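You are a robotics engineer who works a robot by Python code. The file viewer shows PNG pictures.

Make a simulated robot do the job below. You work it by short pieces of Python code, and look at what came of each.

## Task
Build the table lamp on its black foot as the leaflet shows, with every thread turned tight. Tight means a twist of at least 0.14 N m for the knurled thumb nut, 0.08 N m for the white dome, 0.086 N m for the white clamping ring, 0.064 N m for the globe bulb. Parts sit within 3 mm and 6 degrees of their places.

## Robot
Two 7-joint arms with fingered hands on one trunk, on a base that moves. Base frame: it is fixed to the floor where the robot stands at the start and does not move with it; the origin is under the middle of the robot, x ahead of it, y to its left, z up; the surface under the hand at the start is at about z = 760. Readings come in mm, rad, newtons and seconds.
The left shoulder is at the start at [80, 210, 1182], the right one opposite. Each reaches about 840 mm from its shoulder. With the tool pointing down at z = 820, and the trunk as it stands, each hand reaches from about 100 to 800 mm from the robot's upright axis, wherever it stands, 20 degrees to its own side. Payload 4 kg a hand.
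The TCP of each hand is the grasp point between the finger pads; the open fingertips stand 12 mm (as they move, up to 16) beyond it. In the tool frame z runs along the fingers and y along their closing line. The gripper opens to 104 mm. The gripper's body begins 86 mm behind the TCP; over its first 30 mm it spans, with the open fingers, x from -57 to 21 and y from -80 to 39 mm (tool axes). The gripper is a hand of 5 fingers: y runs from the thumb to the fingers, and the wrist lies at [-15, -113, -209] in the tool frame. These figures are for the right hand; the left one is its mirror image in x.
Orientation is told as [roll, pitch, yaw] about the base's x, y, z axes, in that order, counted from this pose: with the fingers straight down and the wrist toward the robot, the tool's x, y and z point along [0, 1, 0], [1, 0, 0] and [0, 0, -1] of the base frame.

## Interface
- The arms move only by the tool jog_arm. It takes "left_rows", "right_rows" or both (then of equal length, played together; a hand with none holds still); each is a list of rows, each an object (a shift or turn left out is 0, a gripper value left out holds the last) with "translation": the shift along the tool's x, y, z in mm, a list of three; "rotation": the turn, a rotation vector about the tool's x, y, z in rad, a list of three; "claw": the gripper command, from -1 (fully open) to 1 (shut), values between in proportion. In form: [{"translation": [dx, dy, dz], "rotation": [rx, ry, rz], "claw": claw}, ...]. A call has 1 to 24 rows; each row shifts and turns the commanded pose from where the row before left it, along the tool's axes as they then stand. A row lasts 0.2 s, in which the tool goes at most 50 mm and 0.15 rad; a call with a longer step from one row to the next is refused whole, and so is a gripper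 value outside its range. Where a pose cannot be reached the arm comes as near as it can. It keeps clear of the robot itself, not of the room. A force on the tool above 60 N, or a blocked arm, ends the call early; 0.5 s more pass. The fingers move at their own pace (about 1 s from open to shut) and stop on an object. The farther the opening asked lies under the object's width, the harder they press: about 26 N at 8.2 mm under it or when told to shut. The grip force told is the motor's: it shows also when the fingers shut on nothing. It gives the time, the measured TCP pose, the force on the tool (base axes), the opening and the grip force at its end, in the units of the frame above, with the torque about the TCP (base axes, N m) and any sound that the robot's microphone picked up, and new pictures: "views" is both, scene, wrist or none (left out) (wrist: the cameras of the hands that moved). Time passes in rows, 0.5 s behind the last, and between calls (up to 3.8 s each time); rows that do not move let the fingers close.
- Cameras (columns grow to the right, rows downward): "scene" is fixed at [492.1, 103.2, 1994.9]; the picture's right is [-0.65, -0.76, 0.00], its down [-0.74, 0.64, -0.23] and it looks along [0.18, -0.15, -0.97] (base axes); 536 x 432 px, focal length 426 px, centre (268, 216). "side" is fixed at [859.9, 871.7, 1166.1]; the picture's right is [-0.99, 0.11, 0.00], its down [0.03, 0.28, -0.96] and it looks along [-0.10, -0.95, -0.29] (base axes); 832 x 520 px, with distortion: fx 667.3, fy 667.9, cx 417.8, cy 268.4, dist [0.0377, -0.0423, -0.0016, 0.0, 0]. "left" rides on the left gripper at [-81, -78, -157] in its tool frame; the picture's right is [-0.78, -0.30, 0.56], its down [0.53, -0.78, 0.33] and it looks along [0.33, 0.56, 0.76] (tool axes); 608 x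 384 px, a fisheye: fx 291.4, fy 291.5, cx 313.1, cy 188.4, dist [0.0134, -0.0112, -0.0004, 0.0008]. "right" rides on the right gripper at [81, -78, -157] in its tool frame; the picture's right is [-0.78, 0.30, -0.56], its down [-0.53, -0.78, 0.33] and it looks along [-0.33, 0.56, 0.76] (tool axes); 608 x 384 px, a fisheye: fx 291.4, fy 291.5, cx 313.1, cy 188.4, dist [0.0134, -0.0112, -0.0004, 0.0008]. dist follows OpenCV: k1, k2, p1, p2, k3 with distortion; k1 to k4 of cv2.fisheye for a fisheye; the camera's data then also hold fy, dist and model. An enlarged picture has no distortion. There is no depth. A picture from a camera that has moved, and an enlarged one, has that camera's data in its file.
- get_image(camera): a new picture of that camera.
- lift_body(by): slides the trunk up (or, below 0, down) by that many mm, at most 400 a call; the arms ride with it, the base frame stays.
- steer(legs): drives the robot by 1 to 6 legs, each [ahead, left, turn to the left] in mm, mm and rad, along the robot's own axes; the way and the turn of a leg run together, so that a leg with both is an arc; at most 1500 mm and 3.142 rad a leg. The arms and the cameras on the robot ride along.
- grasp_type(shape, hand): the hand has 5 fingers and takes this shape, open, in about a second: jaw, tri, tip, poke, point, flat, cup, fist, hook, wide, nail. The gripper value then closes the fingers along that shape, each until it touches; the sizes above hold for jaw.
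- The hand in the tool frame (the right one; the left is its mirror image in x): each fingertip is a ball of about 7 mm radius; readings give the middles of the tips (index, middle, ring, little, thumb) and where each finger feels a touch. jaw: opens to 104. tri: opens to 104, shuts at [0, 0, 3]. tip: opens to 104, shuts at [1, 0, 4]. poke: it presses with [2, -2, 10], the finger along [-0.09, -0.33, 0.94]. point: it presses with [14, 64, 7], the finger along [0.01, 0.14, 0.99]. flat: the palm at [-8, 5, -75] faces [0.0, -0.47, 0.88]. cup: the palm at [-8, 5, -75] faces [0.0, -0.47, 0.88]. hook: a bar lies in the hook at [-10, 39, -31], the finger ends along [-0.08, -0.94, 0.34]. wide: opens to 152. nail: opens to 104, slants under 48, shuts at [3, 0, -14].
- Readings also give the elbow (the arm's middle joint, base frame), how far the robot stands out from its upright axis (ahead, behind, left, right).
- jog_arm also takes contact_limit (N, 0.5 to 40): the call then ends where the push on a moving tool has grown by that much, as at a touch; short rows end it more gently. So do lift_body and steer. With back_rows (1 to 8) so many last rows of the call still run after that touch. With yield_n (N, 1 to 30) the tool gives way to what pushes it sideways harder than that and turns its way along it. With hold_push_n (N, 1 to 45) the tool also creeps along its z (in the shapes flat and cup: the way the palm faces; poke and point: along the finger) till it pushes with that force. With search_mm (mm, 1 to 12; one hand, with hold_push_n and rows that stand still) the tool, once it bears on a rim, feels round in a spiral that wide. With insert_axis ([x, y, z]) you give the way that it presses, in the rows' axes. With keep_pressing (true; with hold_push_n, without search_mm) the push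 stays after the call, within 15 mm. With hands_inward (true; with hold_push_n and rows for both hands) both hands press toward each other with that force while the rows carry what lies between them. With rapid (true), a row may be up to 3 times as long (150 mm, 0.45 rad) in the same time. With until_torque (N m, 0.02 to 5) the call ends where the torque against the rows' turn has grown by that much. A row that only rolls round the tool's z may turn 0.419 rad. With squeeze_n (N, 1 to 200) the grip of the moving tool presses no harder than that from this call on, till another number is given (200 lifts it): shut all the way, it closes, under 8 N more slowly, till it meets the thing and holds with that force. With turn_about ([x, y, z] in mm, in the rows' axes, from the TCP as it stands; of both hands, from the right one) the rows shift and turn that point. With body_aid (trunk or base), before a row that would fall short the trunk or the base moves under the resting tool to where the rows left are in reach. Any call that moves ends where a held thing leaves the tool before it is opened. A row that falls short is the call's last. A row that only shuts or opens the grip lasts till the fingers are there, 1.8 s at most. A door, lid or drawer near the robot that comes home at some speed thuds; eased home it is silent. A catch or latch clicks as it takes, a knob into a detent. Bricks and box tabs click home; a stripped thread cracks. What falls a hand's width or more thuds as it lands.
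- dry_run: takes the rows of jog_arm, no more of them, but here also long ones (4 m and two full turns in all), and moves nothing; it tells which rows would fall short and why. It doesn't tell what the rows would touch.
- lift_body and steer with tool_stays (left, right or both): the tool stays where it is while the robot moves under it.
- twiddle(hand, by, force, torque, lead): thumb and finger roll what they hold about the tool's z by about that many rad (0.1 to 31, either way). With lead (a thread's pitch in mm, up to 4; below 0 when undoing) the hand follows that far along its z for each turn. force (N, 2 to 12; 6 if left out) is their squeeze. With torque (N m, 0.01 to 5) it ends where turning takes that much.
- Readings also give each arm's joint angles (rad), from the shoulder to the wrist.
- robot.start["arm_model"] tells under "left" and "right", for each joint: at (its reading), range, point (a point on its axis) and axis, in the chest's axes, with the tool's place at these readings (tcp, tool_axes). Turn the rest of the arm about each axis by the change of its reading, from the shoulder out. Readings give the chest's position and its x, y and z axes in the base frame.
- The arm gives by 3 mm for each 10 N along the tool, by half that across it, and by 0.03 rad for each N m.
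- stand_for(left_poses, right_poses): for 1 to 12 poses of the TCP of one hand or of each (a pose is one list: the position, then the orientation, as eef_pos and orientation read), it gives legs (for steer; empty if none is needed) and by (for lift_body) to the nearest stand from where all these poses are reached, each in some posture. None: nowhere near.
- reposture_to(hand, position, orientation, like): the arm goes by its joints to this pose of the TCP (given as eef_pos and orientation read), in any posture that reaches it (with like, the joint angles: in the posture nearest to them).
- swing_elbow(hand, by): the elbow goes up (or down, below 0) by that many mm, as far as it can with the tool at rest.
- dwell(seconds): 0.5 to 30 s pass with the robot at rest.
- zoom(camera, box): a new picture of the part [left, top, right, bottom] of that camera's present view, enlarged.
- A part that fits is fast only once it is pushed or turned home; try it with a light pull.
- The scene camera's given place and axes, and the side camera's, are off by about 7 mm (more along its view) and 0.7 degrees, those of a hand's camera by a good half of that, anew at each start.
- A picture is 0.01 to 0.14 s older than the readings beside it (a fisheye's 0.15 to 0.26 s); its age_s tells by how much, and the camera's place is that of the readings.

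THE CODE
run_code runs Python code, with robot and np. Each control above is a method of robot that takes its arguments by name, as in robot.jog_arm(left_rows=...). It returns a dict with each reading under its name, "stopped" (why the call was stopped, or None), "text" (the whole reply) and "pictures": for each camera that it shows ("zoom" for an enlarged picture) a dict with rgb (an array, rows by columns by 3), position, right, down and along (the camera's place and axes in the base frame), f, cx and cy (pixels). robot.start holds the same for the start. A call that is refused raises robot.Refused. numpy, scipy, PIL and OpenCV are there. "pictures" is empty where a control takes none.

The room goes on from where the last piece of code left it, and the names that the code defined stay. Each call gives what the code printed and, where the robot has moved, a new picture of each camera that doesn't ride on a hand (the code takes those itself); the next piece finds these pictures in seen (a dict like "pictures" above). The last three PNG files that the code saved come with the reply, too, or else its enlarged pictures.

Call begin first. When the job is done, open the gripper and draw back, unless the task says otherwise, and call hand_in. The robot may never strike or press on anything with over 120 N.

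Request:
begin()

```text
The code runs in /workdir/runs/start0.
time: 0.0
left_eef_pos: [558.4, 198.1, 1063.7]
left_orientation: [0.001, 0.001, 0.001]
left_ft_force: [-0.4, 0.4, 0.4]
left_ft_torque: [0.03, 0.0, 0.0]
left_opening: 103.7
left_gripper_force: 0.0
left_shape: jaw
left_fingertips: [[-7.0, 57.9, 3.1], [11.0, 59.2, 4.1], [28.3, 60.0, 0.0], [43.3, 56.9, -19.4], [0.0, -59.7, 1.6]]
left_joint angles: [0.059, 0.986, -0.065, 1.67, 0.063, -2.007, 0.04]
left_elbow: [320.9, 226.1, 1001.0]
right_eef_pos: [402.4, -269.5, 1007.4]
right_orientation: [0.001, -0.002, -0.001]
right_ft_force: [-0.4, 0.6, 0.2]
right_ft_torque: [0.02, 0.04, 0.02]
right_opening: 103.5
right_gripper_force: 0.0
right_shape: jaw
right_fingertips: [[6.2, 59.0, 2.1], [-11.0, 58.6, 3.8], [-27.6, 58.5, -0.3], [-43.3, 56.7, -18.8], [-0.4, -59.5, 1.7]]
right_joint angles: [1.0, 0.773, -0.73, 2.251, 0.717, -2.012, 0.34]
right_elbow: [176.2, -386.3, 957.0]
trunk travel left (down, up): [-557.0, 283.0]
robot x, y, heading: [-3.3, -3.1, -0.003]
stands out: [634.0, 270.0, 278.0, 456.0]
chest position: [3.2, 0.1, 1182.1]
chest axes: [[1.0, 0.0, -0.0025], [0.0, 1.0, 0.0005], [0.0025, -0.0005, 1.0]]
at 0 s; pictures: scene, side
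```

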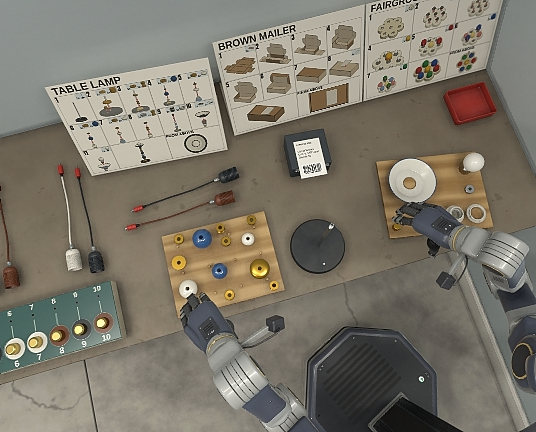

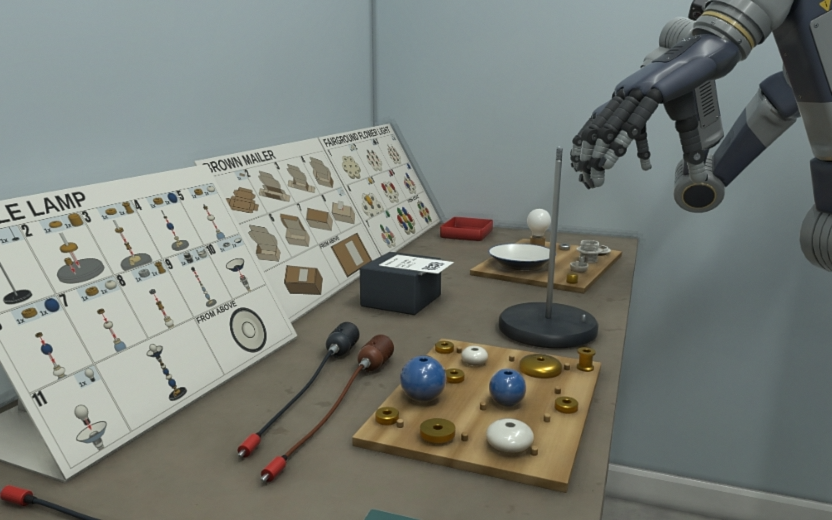

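```python
import numpy as np, cv2
from PIL import Image
def save(p,name):
    Image.fromarray(np.asarray(p['rgb']).astype(np.uint8)).save(name)
print(robot.start.keys())
print(robot.start['arm_model'])
r=robot.zoom(camera='scene',box=[40,50,240,180]); save(r['pictures']['zoom'],'z1.png'); print(r['text'])
print({k:v for k,v in r['pictures']['zoom'].items() if k!='rgb'}, r['pictures']['zoom']['rgb'].shape)
r=robot.zoom(camera='side',box=[0,160,300,480]); save(r['pictures']['zoom'],'z2.png')
```

```text
dict_keys(['stopped', 'text', 'time', 'left_eef_pos', 'left_orientation', 'left_ft_force', 'left_ft_torque', 'left_opening', 'left_gripper_force', 'left_shape', 'left_fingertips', 'left_joint angles', 'left_elbow', 'right_eef_pos', 'right_orientation', 'right_ft_force', 'right_ft_torque', 'right_opening', 'right_gripper_force', 'right_shape', 'right_fingertips', 'right_joint angles', 'right_elbow', 'trunk travel left (down, up)', 'robot x, y, heading', 'stands out', 'chest position', 'chest axes', 'pictures', 'arm_model'])
{'left': {'at': [0.05986, 0.98541, -0.06405, 1.6708, 0.06318, -2.00643, 0.03962], 'range': [[-1.8675, 1.8675], [-1.15192, 2.16421], [-2.56563, 2.56563], [0.03491, 2.56563], [-2.86234, 2.86234], [-2.00713, 2.00713], [-3.00197, 3.00197]], 'point': [[76.8, 210.6, 70.2], [77.0, 210.6, 0.2], [152.0, 215.0, -49.3], [316.0, 226.0, -181.6], [343.0, 221.7, -87.4], [438.1, 214.5, 92.9], [480.5, 214.5, 37.2]], 'axis': [[-0.0025, 0.0005, 1.0], [0.0598, -0.9982, 0.0006], [-0.8334, -0.0495, 0.5504], [0.0244, -0.9983, -0.0529], [-0.466, 0.0354, -0.8841], [-0.0314, -0.9992, -0.0234], [-0.6049, 0.0004, 0.7963]], 'slides': [False, False, False, False, False, False, False], 'tcp': [552.4, 199.4, -115.9], 'tool_axes': [[-0.0001, 1.0, -0.0005], [1.0, 0.0001, 0.0039], [0.0039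, -0.0005, -1.0]]}, 'right': {'at': [0.99972, 0.77336, -0.7292, 2.25217, 0.7175, -2.01254, 0.33999], 'range': [[-1.8675, 1.8675], [-1.15192, 2.16421], [-2.56563, 2.56563], [0.03491, 2.56563], [-2.86234, 2.86234], [-2.00713, 2.00713], [-3.00197, 3.00197]], 'point': [[76.8, -209.4, 70.4], [77.0, -209.4, 0.4], [111.1, -262.3, -63.9], [173.9, -384.0, -224.4], [197.6, -344.9, -137.7], [283.1, -283.3, 37.0], [325.5, -283.3, -18.7]], 'axis': [[0.0025, -0.0005, -1.0], [-0.8413, -0.5406, -0.0019], [0.3794, -0.588, -0.7144], [-0.3708, -0.804, 0.4648], [0.4194, 0.3015, 0.8562], [0.2654, -0.9428, 0.202], [0.6054, -0.0001, -0.7959]], 'slides': [False, False, False, False, False, False, False], 'tcp': [397.6, -268.4, -171.7], 'tool_axes': [[0.0, 1.0, -0.0001], [1.0, 0.0, 0.0046], [0.0046, -0.0001, -1.0]]}}
2.68 times; it has an f, cx and cy of its own
{'position': array([ 492.1,  103.2, 1994.9]), 'right': array([-0.6545, -0.756 ,  0.    ]), 'down': array([-0.7352,  0.6365, -0.2332]), 'along': array([ 0.1763, -0.1526, -0.9724]), 'f': 1141.7, 'cx': 611.0, 'cy': 486.7, 'age_s': 0.046} (432, 536, 3)
at 0 s; pictures: z1.png, z2.png
```

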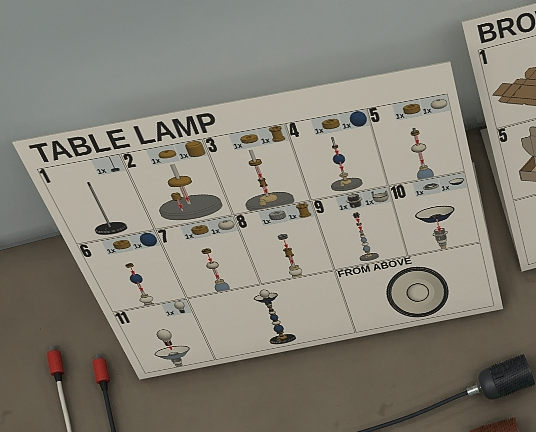

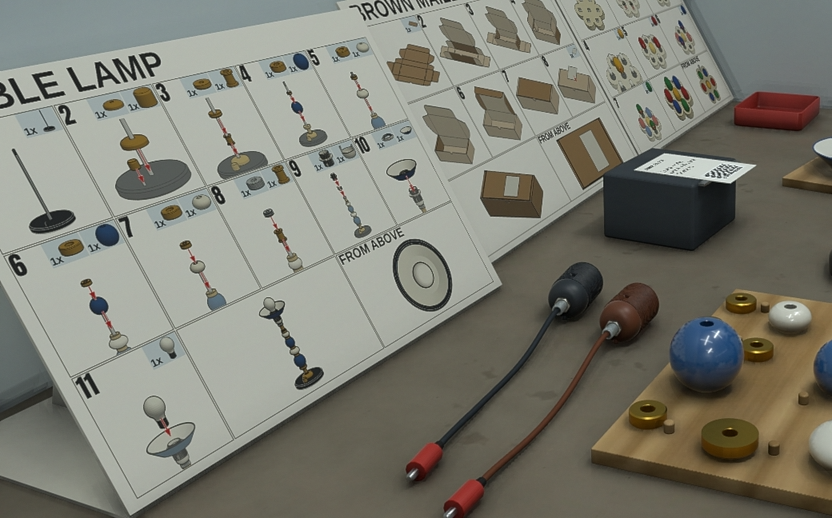

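```python
def zoom(cam,box,name):
    r=robot.zoom(camera=cam,box=box); p=r['pictures']['zoom']; save(p,name); return p
zoom('side',[0,200,139,287+0],'z1.png')
zoom('side',[40,195,179,282],'z1.png')
zoom('side',[120,175,259,262],'z2.png')
zoom('side',[0,290,139,377],'z3.png')
```

```text
at 0 s; pictures: z1.png, z2.png, z3.png
```

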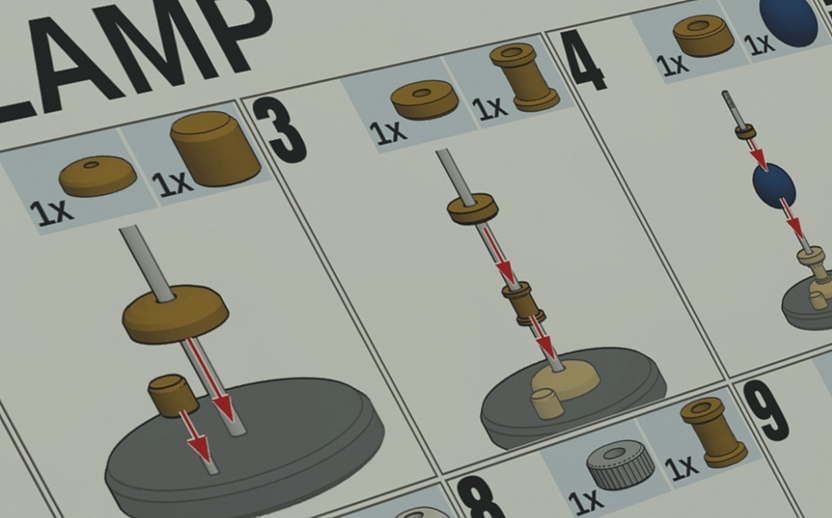

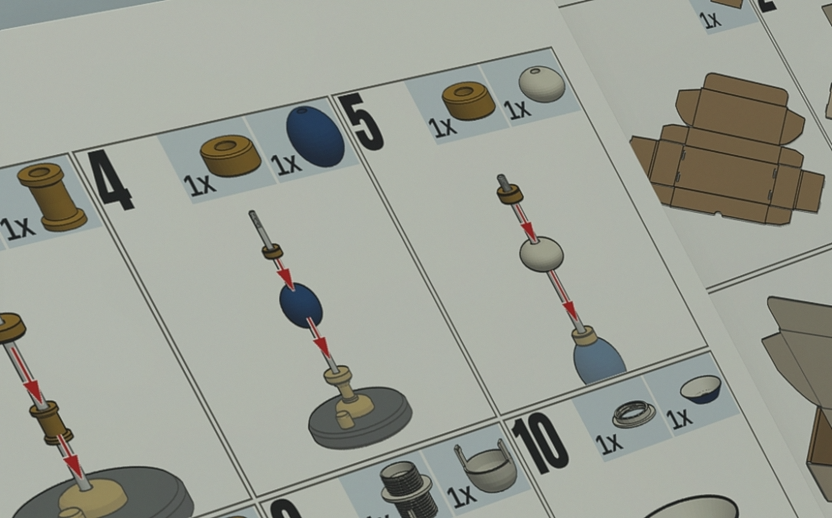

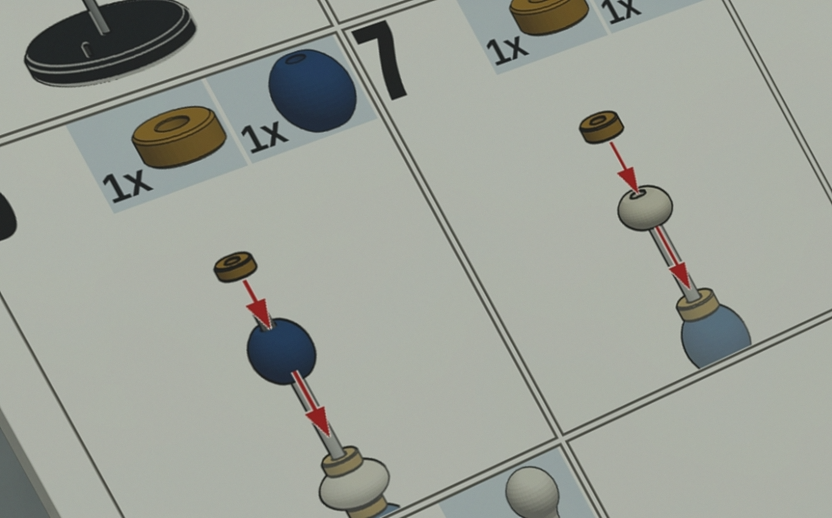

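```python
zoom('side',[110,245,249,332],'z1.png')
zoom('side',[120,305,299,417],'z2.png')
zoom('side',[0,365,160,465],'z3.png')
```

```text
at 0 s; pictures: z1.png, z2.png, z3.png
```

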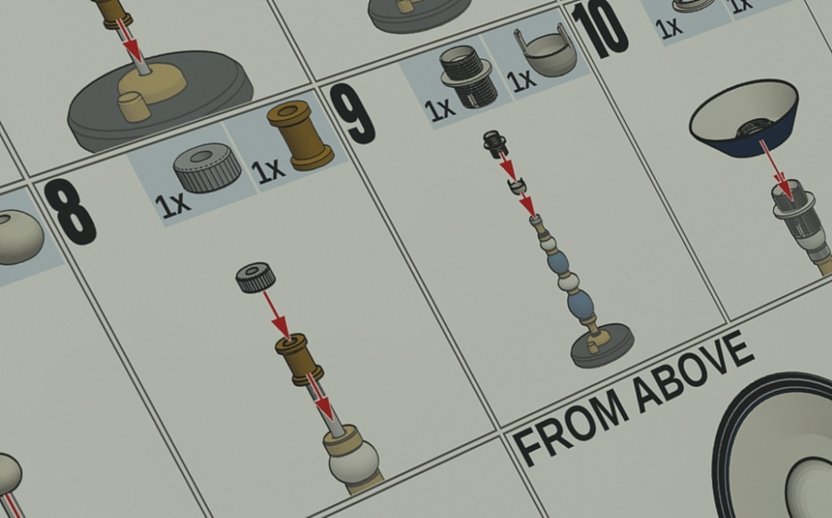

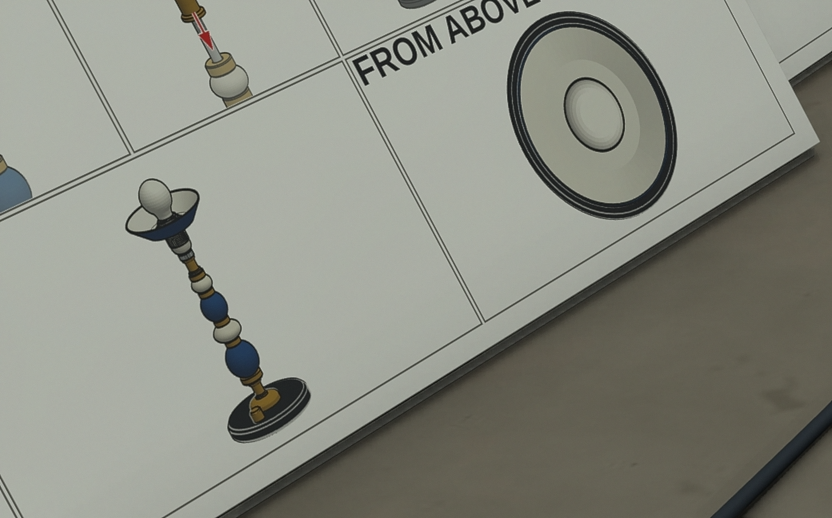

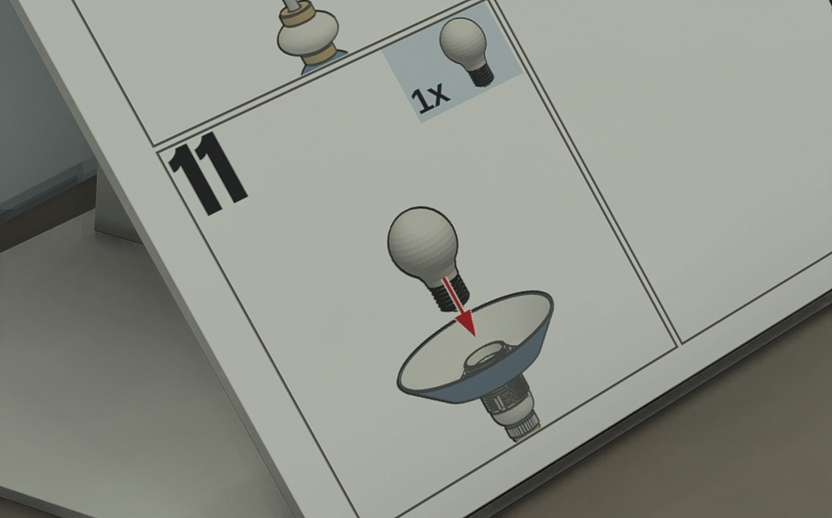

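```python
zoom('side',[340,325,620,500],'z1.png')
zoom('side',[470,195,630,295],'z2.png')
zoom('scene',[370,140,500,245],'z3.png')
```

```text
at 0 s; pictures: z1.png, z2.png, z3.png
```

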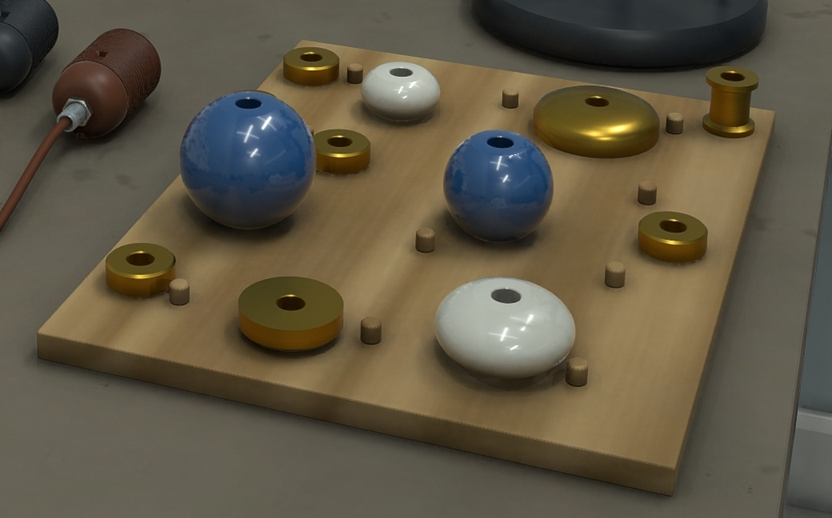

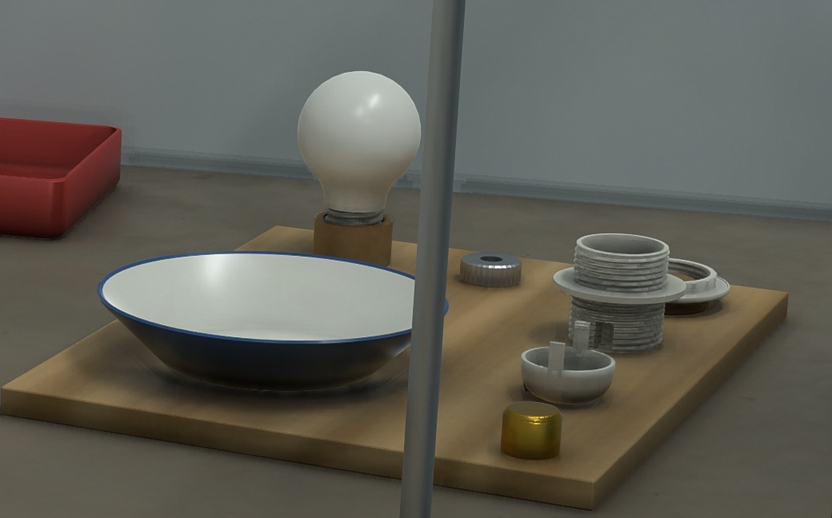

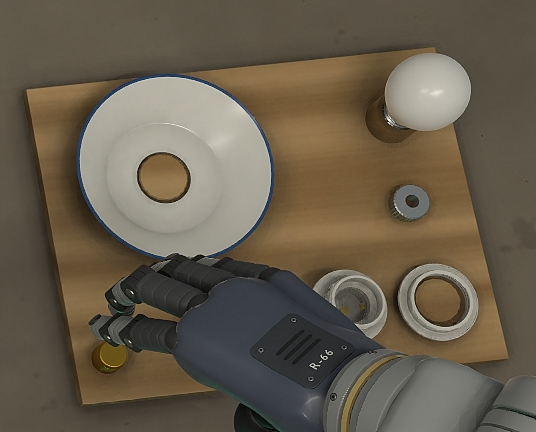

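```python
zoom('scene',[155,200,295,313],'z1.png')
zoom('scene',[280,205,360,280],'z2.png')
l=robot.get_image(camera='left')['pictures']['left']; r_=robot.get_image(camera='right')['pictures']['right']
Image.fromarray(np.vstack([l['rgb'],r_['rgb']])).save('z3.png')
print({k:v for k,v in l.items() if k!='rgb'})
print({k:v for k,v in robot.start['pictures']['side'].items() if k!='rgb'})
```

```text
{'position': array([ 478.3,  117. , 1221.6]), 'right': array([-0.2968, -0.7748, -0.5582]), 'down': array([-0.7764,  0.5362, -0.3313]), 'along': array([ 0.556 ,  0.335 , -0.7607]), 'f': 291.4, 'cx': 313.1, 'cy': 188.4, 'fy': 291.5, 'dist': array([ 0.0134, -0.0112, -0.0004,  0.0008]), 'model': 'fisheye', 'age_s': 0.2}
{'position': array([ 859.9,  871.7, 1166.1]), 'right': array([-0.9943,  0.1068,  0.    ]), 'down': array([ 0.0305,  0.2843, -0.9583]), 'along': array([-0.1023, -0.9528, -0.2859]), 'f': 667.3, 'cx': 417.8, 'cy': 268.4, 'fy': 667.9, 'dist': array([ 0.0377, -0.0423, -0.0016,  0.    ,  0.    ]), 'model': 'radial', 'age_s': 0.033}
at 0 s; pictures: z1.png, z2.png, z3.png
```

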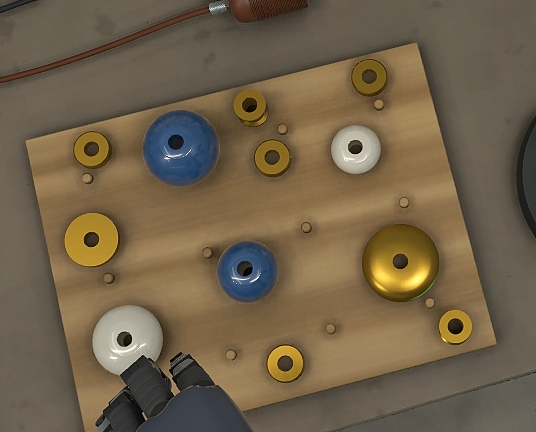

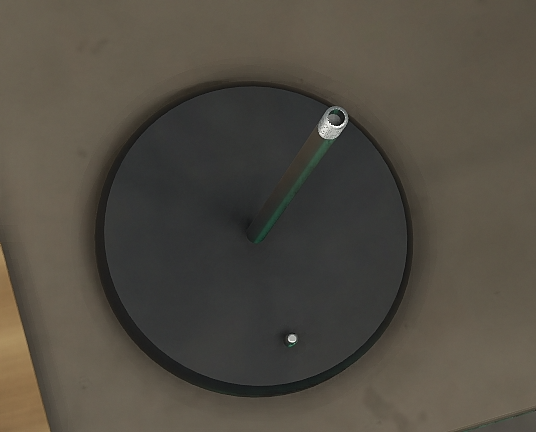

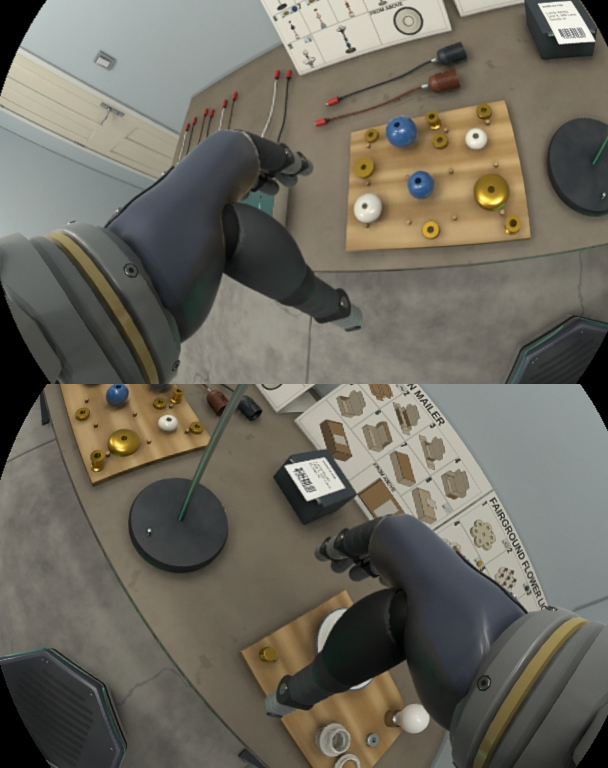

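```python
lib = r'''
import numpy as np, cv2
from PIL import Image
from scipy.spatial.transform import Rotation as Rot
def camR(p): return np.array([p['right'],p['down'],p['along']],float)
def ray_c(p,uv):
    uv=np.asarray(uv,float).reshape(-1,1,2)
    K=np.array([[p['f'],0,p['cx']],[0,p.get('fy',p['f']),p['cy']],[0,0,1.]])
    if p.get('model')=='fisheye':
        n=cv2.fisheye.undistortPoints(uv,K,np.array(p['dist'],float)).reshape(-1,2)
    elif p.get('model')=='radial':
        n=cv2.undistortPoints(uv,K,np.array(p['dist'],float)).reshape(-1,2)
    else:
        n=(uv.reshape(-1,2)-[p['cx'],p['cy']])/p['f']
    d=np.c_[n,np.ones(len(n))]
    return d/np.linalg.norm(d,axis=1)[:,None]
def ray(p,uv):
    d=ray_c(p,uv)@camR(p)
    return np.array(p['position'],float), (d[0] if len(d)==1 else d)
def proj(p,X):
    X=np.asarray(X,float).reshape(-1,3)
    c=(X-np.array(p['position'],float))@camR(p).T
    K=np.array([[p['f'],0,p['cx']],[0,p.get('fy',p['f']),p['cy']],[0,0,1.]])
    if p.get('model')=='fisheye':
        r=np.hypot(c[:,0],c[:,1]); th=np.arctan2(r,c[:,2]); k=p['dist']
        td=th*(1+k[0]*th**2+k[1]*th**4+k[2]*th**6+k[3]*th**8)
        s=td/np.maximum(r,1e-9)
        uv=np.c_[K[0,0]*c[:,0]*s+K[0,2],K[1,1]*c[:,1]*s+K[1,2]]
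    elif p.get('model')=='radial':
        uv=cv2.projectPoints(c.reshape(-1,1,3),np.zeros(3),np.zeros(3),K,np.array(p['dist'],float))[0].reshape(-1,2)
    else:
        uv=c[:,:2]/c[:,2:]*p['f']+[p['cx'],p['cy']]
    return uv[0] if len(uv)==1 else uv
def onz(p,uv,z):
    o,d=ray(p,uv); 
    if d.ndim==1: return o+d*(z-o[2])/d[2]
    return o+d*((z-o[2])/d[:,2])[:,None]
def tri(obs):
    A=np.zeros((3,3));b=np.zeros(3);rs=[]
    for p,uv in obs:
        o,d=ray(p,uv); M=np.eye(3)-np.outer(d,d); A+=M;b+=M@o; rs.append((o,M))
    X=np.linalg.solve(A,b)
    return X,[float(np.linalg.norm(M@(X-o))) for o,M in rs]
def save(p,name):
    Image.fromarray(np.asarray(p['rgb'] if isinstance(p,dict) else p).astype(np.uint8)).save(name)
'''
open('lib.py','w').write(lib); exec(lib)
S0=robot.start['pictures']['scene']; D0=robot.start['pictures']['side']
for n,a,b in [('rodtop',(330,224),(559,147)),('rodbase',(318,245),(549,317)),('bluebig',(201,237),(424,359)),('whitebig',(188,288),(511,425)),('spool',(274,285),(587,351)),('bulb',(474,162),(539,221))]:
    print(n,tri([(S0,a),(D0,b)]))
# leaflet corners
for n,a,b in [('BL',(92,177),(68,478)),('BR',(228,149),(297,337)),('TR',(208,57),(200,166))]:
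    print(n,tri([(S0,a),(D0,b)]))
```

```text
rodtop (array([ 546.22181793, -134.46918404, 1053.04886522]), [11.319773630018089, 11.319773630018094])
rodbase (array([ 543.52845177, -137.39124328,  774.94832971]), [10.255241205076512, 10.255241205076361])
bluebig (array([775.96347161, 101.91440811, 817.88433584]), [6.793703866345074, 6.793703866345314])
whitebig (array([693.36412114, 221.32504846, 787.79274544]), [7.783864016022356, 7.783864016022281])
spool (array([540.93529732,  35.0373337 , 788.68882723]), [9.216977513229244, 9.21697751322914])
bulb (array([ 422.45257142, -635.13818643,  824.41677662]), [12.194115130907404, 12.194115130907544])
BL (array([1156.15508113,  234.45524795,  761.68630451]), [2.171327784948076, 2.1713277849478545])
BR (array([ 952.13232609, -136.06304182,  758.08402018]), [6.625767302260645, 6.625767302260647])
TR (array([1087.8530953 , -209.06510528, 1020.28112654]), [1.6109747673641042, 1.6109747673642112])
at 0 s; pictures: none, as the robot has not moved
```

```python
BL=onz(D0,(68,478),760); BR=onz(D0,(297,337),760)
ex=(BR-BL); W=np.linalg.norm(ex); ex/=W
# find up vector perpendicular to ex: TR on ray such that (TR-BR).ex=0
o,d=ray(D0,(200,166)); t=((BR-o)@ex)/(d@ex); TR=o+t*d
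ey=TR-BR; H=np.linalg.norm(ey); ey/=H
print(BL,BR,TR,W,H,ey)
ey_guess=np.array([1087.85,-209.06,1020.3])-np.array([952.1,-136.1,758.1]); print(ey_guess/np.linalg.norm(ey_guess))
tiles=[]
for x0 in [0,90,170]:
    for y0 in [160,235,310,385,433]:
        tiles.append(robot.zoom(camera='side',box=[x0,y0,x0+139,y0+87])['pictures']['zoom'])
def mosaic(tiles,O,ex,ey,w,h,s):
    us,vs=np.meshgrid(np.arange(int(w*s))/s,np.arange(int(h*s))/s)
    P=O+us[...,None]*ex-vs[...,None]*ey
    out=np.zeros(us.shape+(3,),np.uint8); best=np.zeros(us.shape)
    for p in tiles:
        uv=proj(p,P.reshape(-1,3)).reshape(us.shape+(2,)).astype(np.float32)
        hh,ww=p['rgb'].shape[:2]
        m=np.minimum(np.minimum(uv[...,0],ww-1-uv[...,0]),np.minimum(uv[...,1],hh-1-uv[...,1]))
        im=cv2.remap(p['rgb'],uv[...,0],uv[...,1],cv2.INTER_CUBIC)
        k=m>best; out[k]=im[k]; best[k]=m[k]
    return out
eyg=ey_guess-(ey_guess@ex)*ex; eyg/=np.linalg.norm(eyg)
M=mosaic(tiles,BL+eyg*310,ex,eyg,W+10,320,4)
save(M,'leaf.png'); print(M.shape)
```

```text
[1154.71670635  233.36491177  760.        ] [ 945.08593359 -124.78456939  760.        ] [1086.08296106 -207.31244498 1019.7102945 ] 414.989291120711 306.823156022617 [ 0.45953842 -0.26897538  0.84644946]
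[ 0.4463431  -0.23989092  0.86210799]
(1280, 1699, 3)
at 0 s; pictures: leaf.png
```

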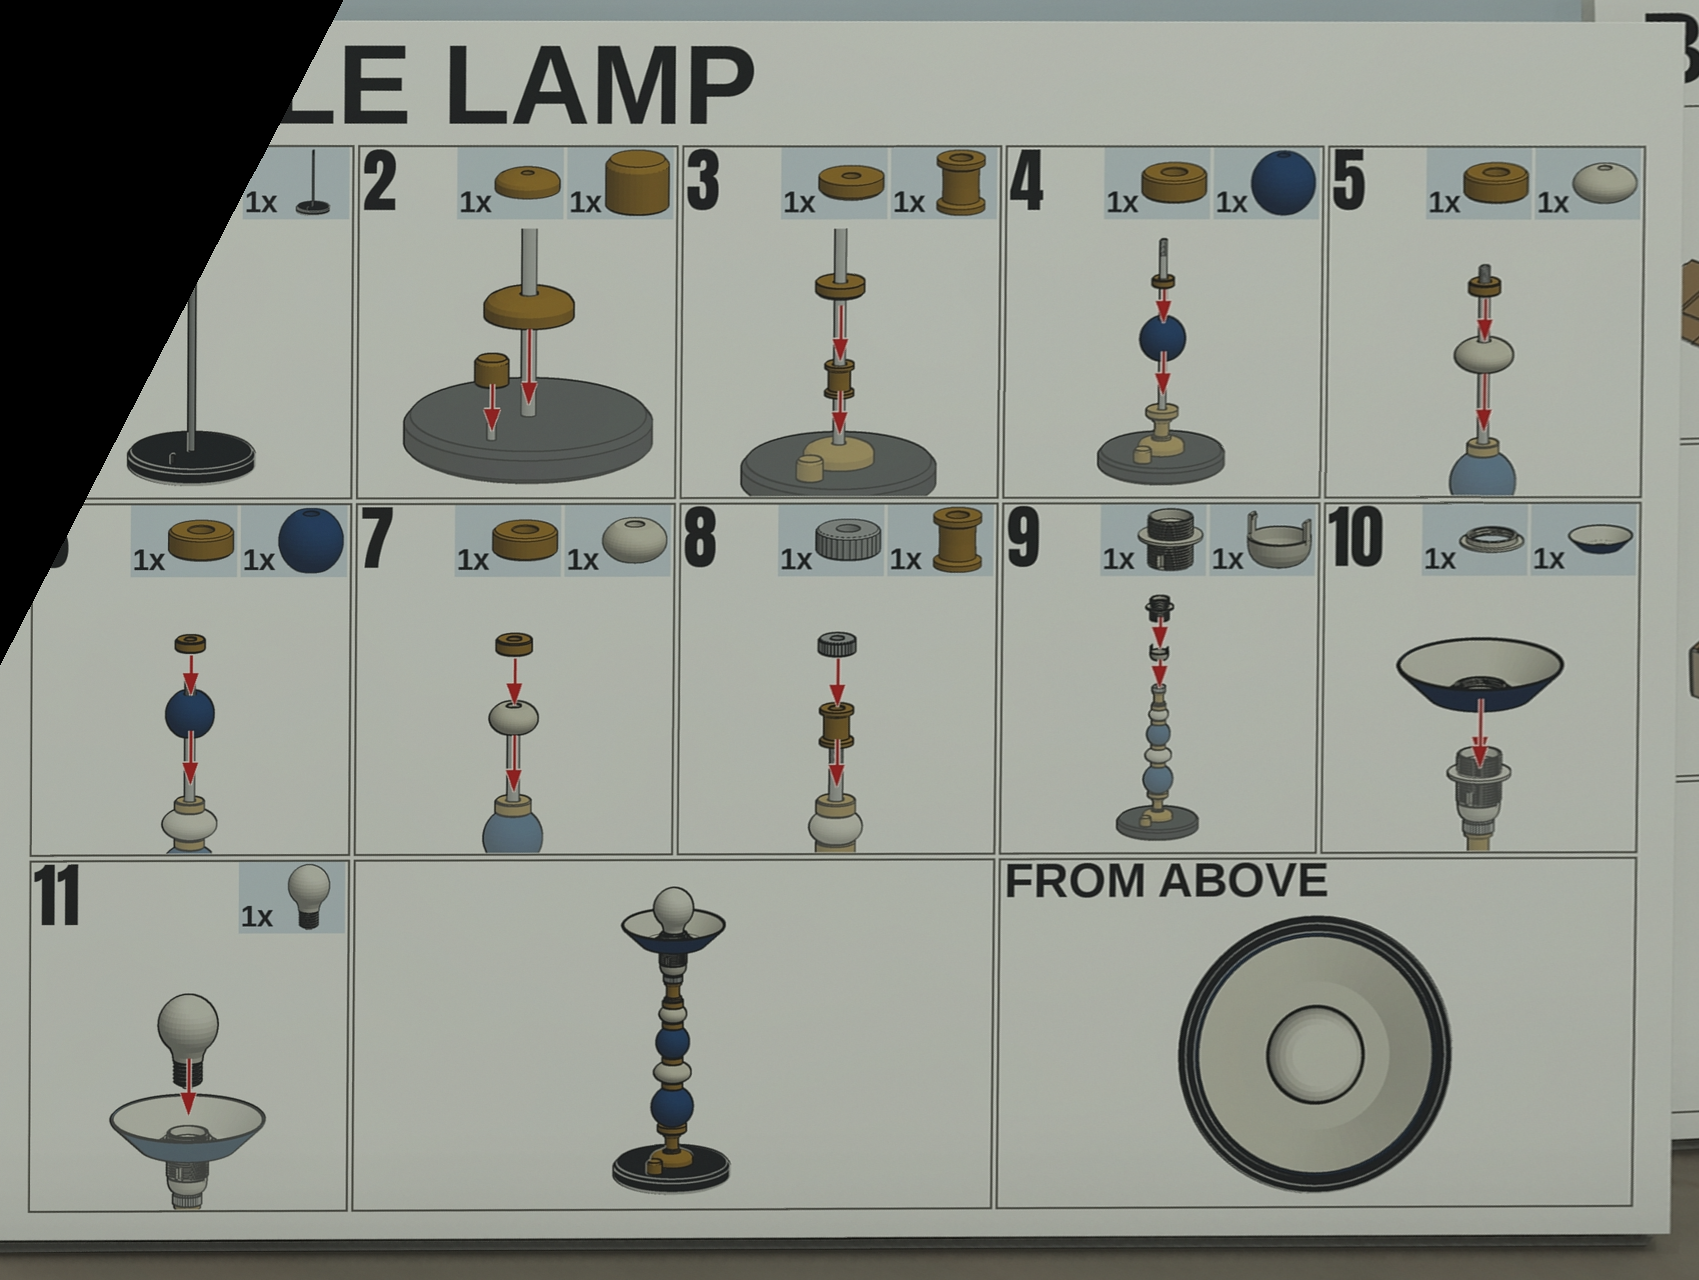

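```python
lib2 = r'''
R0=np.array([[0,1,0],[1,0,0],[0,0,-1.]]).T
def o2R(o): return Rot.from_euler('xyz',o).as_matrix()@R0
def R2o(R): return Rot.from_matrix(R@R0.T).as_euler('xyz')
def Rz(a): return Rot.from_rotvec([0,0,a]).as_matrix()
def Ry(a): return Rot.from_rotvec([0,a,0]).as_matrix()
def Rx(a): return Rot.from_rotvec([a,0,0]).as_matrix()
ST={}
def upd(r):
    for k,v in r.items():
        if k not in('pictures',): ST[k]=v
    return r
def pose(h): return np.array(ST[h+'_eef_pos'],float), o2R(ST[h+'_orientation'])
def mkrows(p0,R0_,way,step=30,rstep=0.12):
    rows=[];p=np.array(p0,float);R=R0_
    for (p1,R1) in way:
        p1=np.array(p1,float)
        if R1 is None: R1=R
        rv=Rot.from_matrix(R.T@R1).as_rotvec()
        n=int(max(1,np.ceil(np.linalg.norm(p1-p)/step-1e-6),np.ceil(np.linalg.norm(rv)/rstep-1e-6)))
        dp=(p1-p)/n
        for i in range(n):
            rows.append({'translation':[float(x) for x in R.T@dp],'rotation':[float(x) for x in rv/n]})
            R=R@Rot.from_rotvec(rv/n).as_matrix()
        p=p1
    return rows
def jog(h,rows,**kw):
    r=None
    for i in range(0,len(rows),24):
        r=upd(robot.jog_arm(**{h+'_rows':rows[i:i+24]},**kw))
        if r['stopped']: print('STOPPED:',r['stopped']); break
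    return r
def show(h,extra=True):
    print(h,'pos',np.round(ST[h+'_eef_pos'],1),'ori',np.round(ST[h+'_orientation'],3),'F',ST[h+'_ft_force'],'T',ST[h+'_ft_torque'],'open',ST[h+'_opening'],'gf',ST[h+'_gripper_force'])
def move(h,p=None,R=None,step=30,rstep=0.12,way=None,**kw):
    p0,Rc=pose(h)
    if way is None: way=[(p0 if p is None else p,Rc if R is None else R)]
    return jog(h,mkrows(p0,Rc,way,step,rstep),**kw)
def dry(h,way):
    p0,Rc=pose(h)
    r=robot.dry_run(**{h+'_rows':mkrows(p0,Rc,way,1e4,10)})
    return r['text']
def zoom(cam,box,name=None):
    r=robot.zoom(camera=cam,box=[int(round(b)) for b in box]); p=r['pictures']['zoom']
    if name: save(p,name)
    return p
def img(cam,name=None):
    p=robot.get_image(camera=cam)['pictures'][cam]
    if name: save(p,name)
    return p
def grid(ims,name,cols=2):
    ims=[np.asarray(i['rgb'] if isinstance(i,dict) else i) for i in ims]
    h=max(i.shape[0] for i in ims); w=max(i.shape[1] for i in ims)
    rws=(len(ims)+cols-1)//cols
    out=np.zeros((h*rws,w*cols,3),np.uint8)
    for k,i in enumerate(ims): out[(k//cols)*h:(k//cols)*h+i.shape[0],(k%cols)*w:(k%cols)*w+i.shape[1]]=i
    save(out,name)
'''
open('lib2.py','w').write(lib2); exec(lib2)
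upd(robot.start)
ims=[]
for s in ['tri','tip','nail']:
    r=upd(robot.grasp_type(shape=s,hand='left')); print(s,r['left_fingertips'],r['left_opening'])
    for c in [0.0,0.5]:
        r=jog('left',[{'claw':c}]); print(' ',c,r['left_fingertips'],r['left_opening'])
    ims.append(zoom('side',[540,40,780,220])); ims.append(img('left'))
grid(ims,'g.png')
print(r['text'])
```

```text
tri [[-8.0, 57.4, 2.9], [9.5, 58.6, 3.7], [24.7, -8.0, -50.8], [36.2, -9.6, -54.5], [0.0, -59.7, 1.6]] 102.1
  0.0 [[-9.4, 32.8, 4.5], [9.3, 32.9, 4.2], [25.7, -6.4, -54.9], [36.5, -7.4, -61.9], [-0.3, -34.6, 3.2]] 51.3
  0.5 [[-8.1, 18.8, 3.8], [8.5, 20.5, 2.8], [24.7, -8.0, -55.4], [36.9, -8.8, -62.0], [0.7, -20.5, 2.6]] 26.3
tip [[-1.0, 58.1, 2.7], [9.1, -5.3, -43.2], [24.4, -7.3, -55.3], [36.9, -8.8, -62.0], [-0.2, -59.3, 1.9]] 103.4
  0.0 [[-0.2, 32.5, 4.6], [8.7, -4.1, -46.6], [24.8, -6.5, -56.1], [36.6, -8.7, -62.0], [-0.1, -34.7, 2.7]] 50.4
  0.5 [[0.2, 20.1, 4.0], [8.7, -4.1, -46.6], [24.6, -6.5, -54.9], [37.1, -8.3, -62.1], [0.1, -21.2, 3.2]] 23.6
nail [[-1.2, 58.4, 3.1], [8.7, -4.1, -46.6], [24.6, -6.5, -54.9], [37.1, -8.3, -62.1], [0.1, -58.7, 2.5]] 92.9
  0.0 [[-0.7, 29.0, -10.6], [9.2, -3.8, -48.2], [25.8, -7.2, -55.8], [35.8, -8.1, -63.3], [-0.3, -30.1, -10.6]] 52.3
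  0.5 [[-3.0, 18.8, -13.9], [9.9, -4.7, -47.3], [24.3, -7.1, -54.8], [36.0, -8.6, -61.1], [-1.3, -20.6, -15.6]] 26.0
time: 12.3
left_eef_pos: [556.4, 197.8, 1063.7]
left_orientation: [0.003, 0.001, 0.001]
left_ft_force: [-0.5, -0.2, -0.6]
left_mean force: [0.0, 0.19, 0.1]
left_ft_torque: [-0.02, 0.01, 0.0]
left_opening: 26.0
left_gripper_force: 0.0
left_shape: nail
left_fingertips: [[-3.0, 18.8, -13.9], [9.9, -4.7, -47.3], [24.3, -7.1, -54.8], [36.0, -8.6, -61.1], [-1.3, -20.6, -15.6]]
left_joint angles: [0.059, 0.986, -0.065, 1.674, 0.063, -2.012, 0.04]
left_elbow: [320.9, 226.1, 1001.0]
right_eef_pos: [402.7, -269.4, 1007.8]
right_orientation: [0.003, 0.0, -0.001]
right_ft_force: [-0.4, -0.2, -0.2]
right_mean force: [0.17, 0.1, 0.11]
right_ft_torque: [-0.01, 0.02, 0.03]
right_opening: 103.5
right_gripper_force: 0.0
right_shape: jaw
right_fingertips: [[6.2, 59.0, 2.1], [-11.0, 58.6, 3.8], [-27.6, 58.5, -0.3], [-43.3, 56.7, -18.8], [-0.4, -59.5, 1.7]]
right_joint angles: [0.997, 0.775, -0.728, 2.25, 0.719, -2.014, 0.342]
right_elbow: [177.4, -382.4, 958.6]
left joints allow a turn about the tool's z of: [2.094, -2.269]
trunk travel left (down, up): [-557.0, 283.0]
robot x, y, heading: [-3.3, -3.1, -0.003]
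stands out: [618.0, 270.0, 278.0, 457.0]
chest position: [3.2, 0.1, 1182.1]
chest axes: [[1.0, 0.0, -0.0025], [0.0, 1.0, 0.0005], [0.0025, -0.0005, 1.0]]
at 12 s; pictures: scene, side, g.png
```

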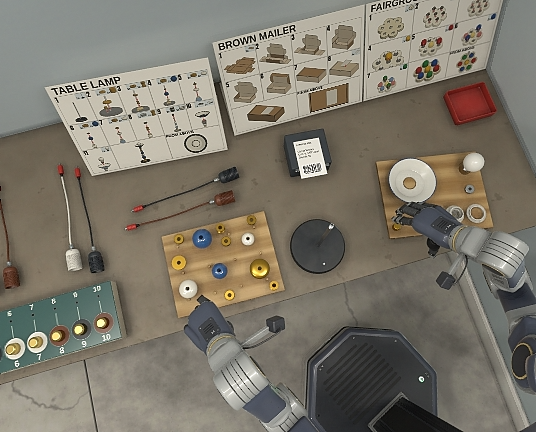

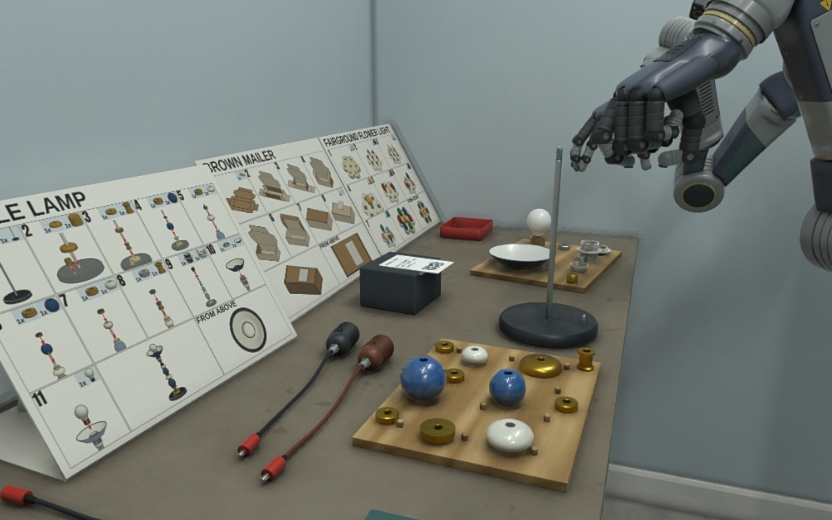

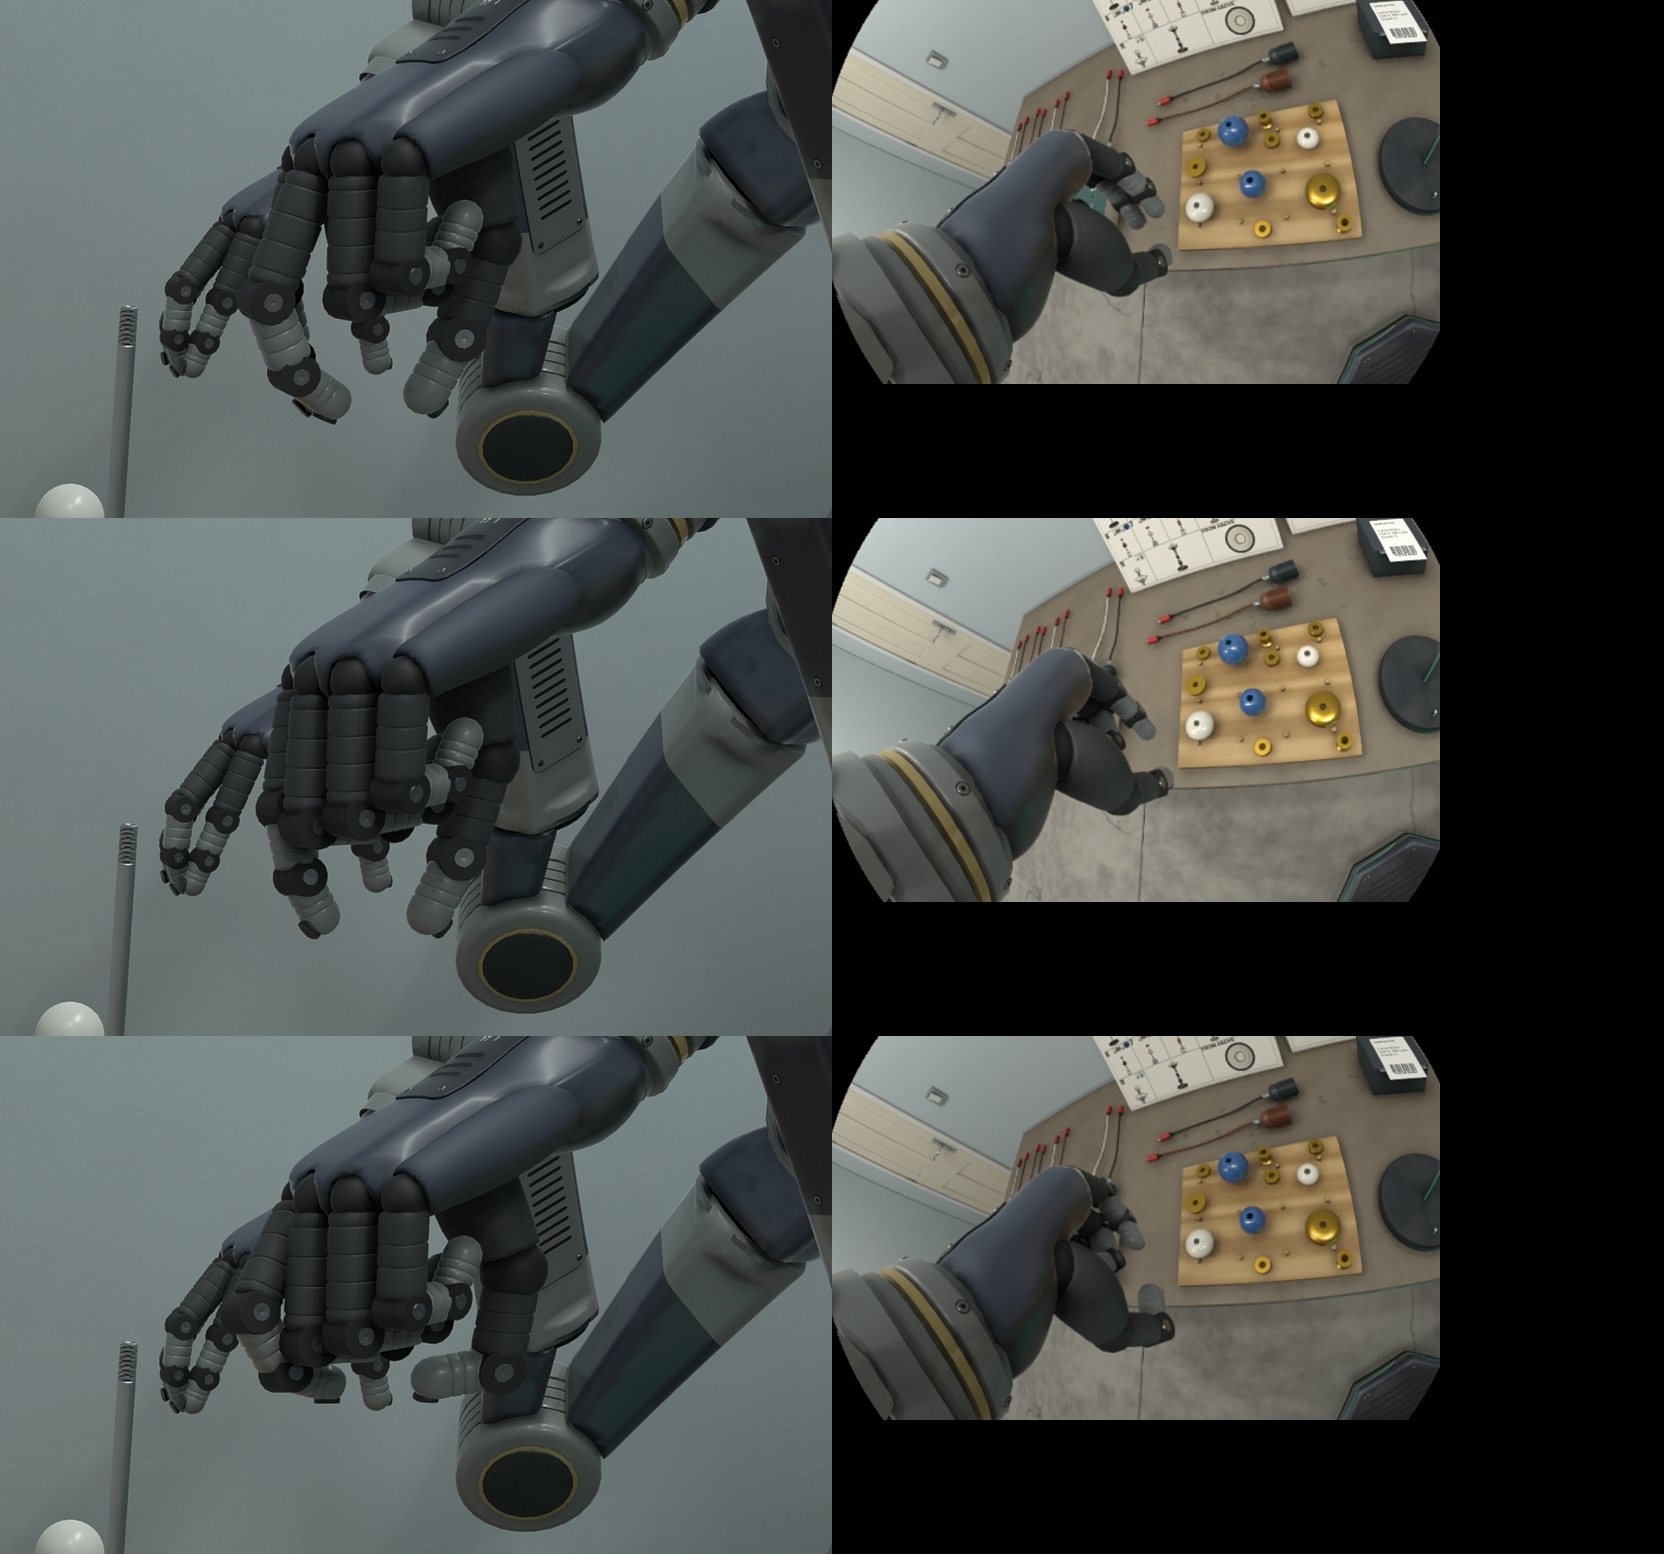

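```python
r=upd(robot.grasp_type(shape='tip',hand='left'))
S=seen['scene']
e1=onz(S,(130,345),760); e2=onz(S,(440,258),760); print(e1,e2)
l=(e1-e2); l/=np.linalg.norm(l); n=np.array([l[1],-l[0],0]); print(n,l,np.arctan2(n[1],n[0]), e1@n)
for uv in [(470,292),(500,350),(520,400),(345,325),(305,365),(410,335),(438,375)]:
    P=onz(S,uv,0); print(uv,P.round(),round(P@n),round(P@l))
zoom('scene',[270,220,536,432],'z1.png')
zoom('scene',[0,200,290,432],'z2.png')
```

```text
[688.27204156 440.68378127 760.        ] [ 293.05197837 -386.95043114  760.        ]
[ 0.90239081 -0.43091857  0.        ] [4.30918574e-01 9.02390815e-01 2.47911352e-16] -0.445510463755233 431.1915415803506
(470, 292) [ -30. -679.    0.] 266 -625
(500, 350) [-293. -591.    0.] -9 -660
(520, 400) [-490. -501.    0.] -227 -663
(345, 325) [ 241. -141.    0.] 278 -24
(305, 365) [231. 111.   0.] 161 200
(410, 335) [  17. -333.    0.] 159 -293
(438, 375) [-184. -305.    0.] -35 -355
at 13 s; pictures: scene, side, z1.png, z2.png
```

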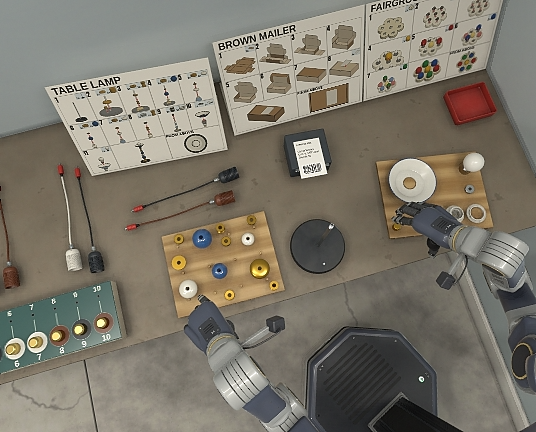

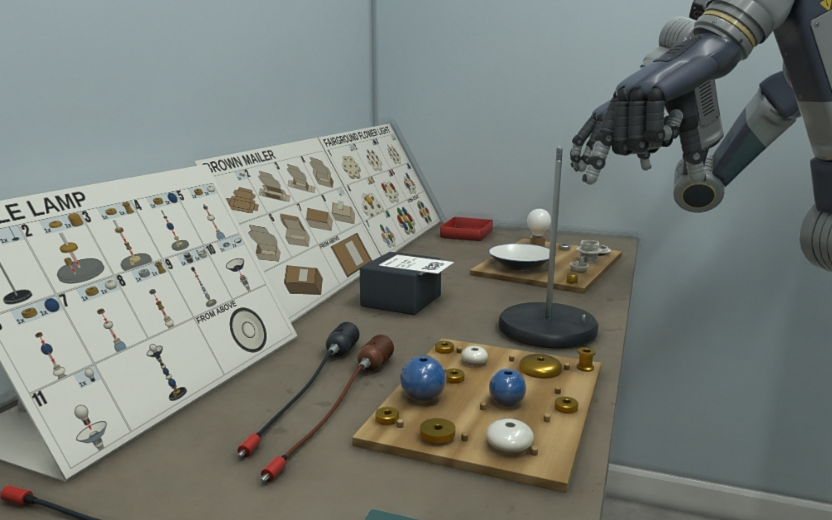

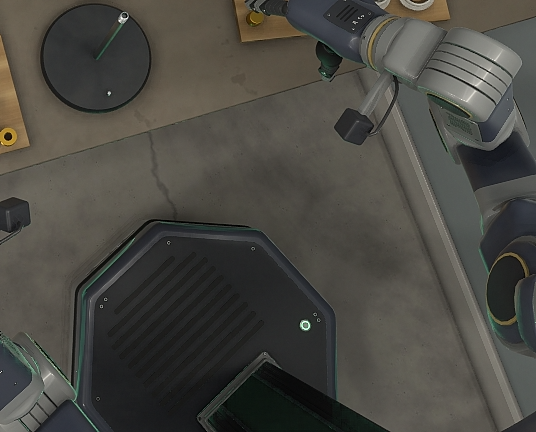

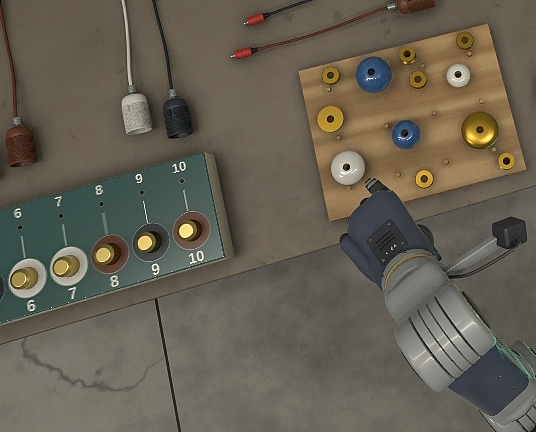

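```python
r=upd(robot.lift_body(by=100)); print(r['stopped'])
r=upd(robot.steer(legs=[[0,0,-0.443],[72,112,0]])); print(r['text'])
```

```text
None
time: 18.2
left_eef_pos: [701.1, 9.6, 1163.7]
left_orientation: [0.001, 0.002, -0.443]
left_ft_force: [-0.4, 0.1, 0.0]
left_ft_torque: [0.03, 0.02, -0.02]
left_opening: 99.7
left_gripper_force: 0.1
left_shape: tip
left_fingertips: [[-0.7, 57.9, 1.9], [9.9, -4.7, -47.3], [24.3, -7.1, -54.8], [36.0, -8.6, -61.1], [-0.2, -59.2, 1.6]]
left_joint angles: [0.061, 0.984, -0.065, 1.676, 0.065, -2.012, 0.04]
left_elbow: [497.0, 136.3, 1104.3]
right_eef_pos: [360.7, -345.3, 1109.1]
right_orientation: [0.0, 0.001, -0.442]
right_ft_force: [-0.1, -1.0, 0.8]
right_ft_torque: [0.04, 0.02, -0.02]
right_opening: 103.5
right_gripper_force: 0.1
right_shape: jaw
right_fingertips: [[6.2, 59.0, 2.1], [-11.0, 58.6, 3.8], [-27.6, 58.5, -0.3], [-43.3, 56.7, -18.8], [-0.4, -59.5, 1.7]]
right_joint angles: [1.0, 0.775, -0.73, 2.253, 0.719, -2.014, 0.342]
right_elbow: [106.8, -352.5, 1058.7]
trunk travel left (down, up): [-657.0, 183.0]
robot x, y, heading: [114.4, 66.5, -0.443]
stands out: [624.0, 270.0, 278.0, 456.0]
chest position: [115.7, 67.8, 1282.9]
chest axes: [[0.9031, -0.4294, -0.0028], [0.4294, 0.9031, 0.0001], [0.0024, -0.0013, 1.0]]
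at 18 s; pictures: scene, side
```

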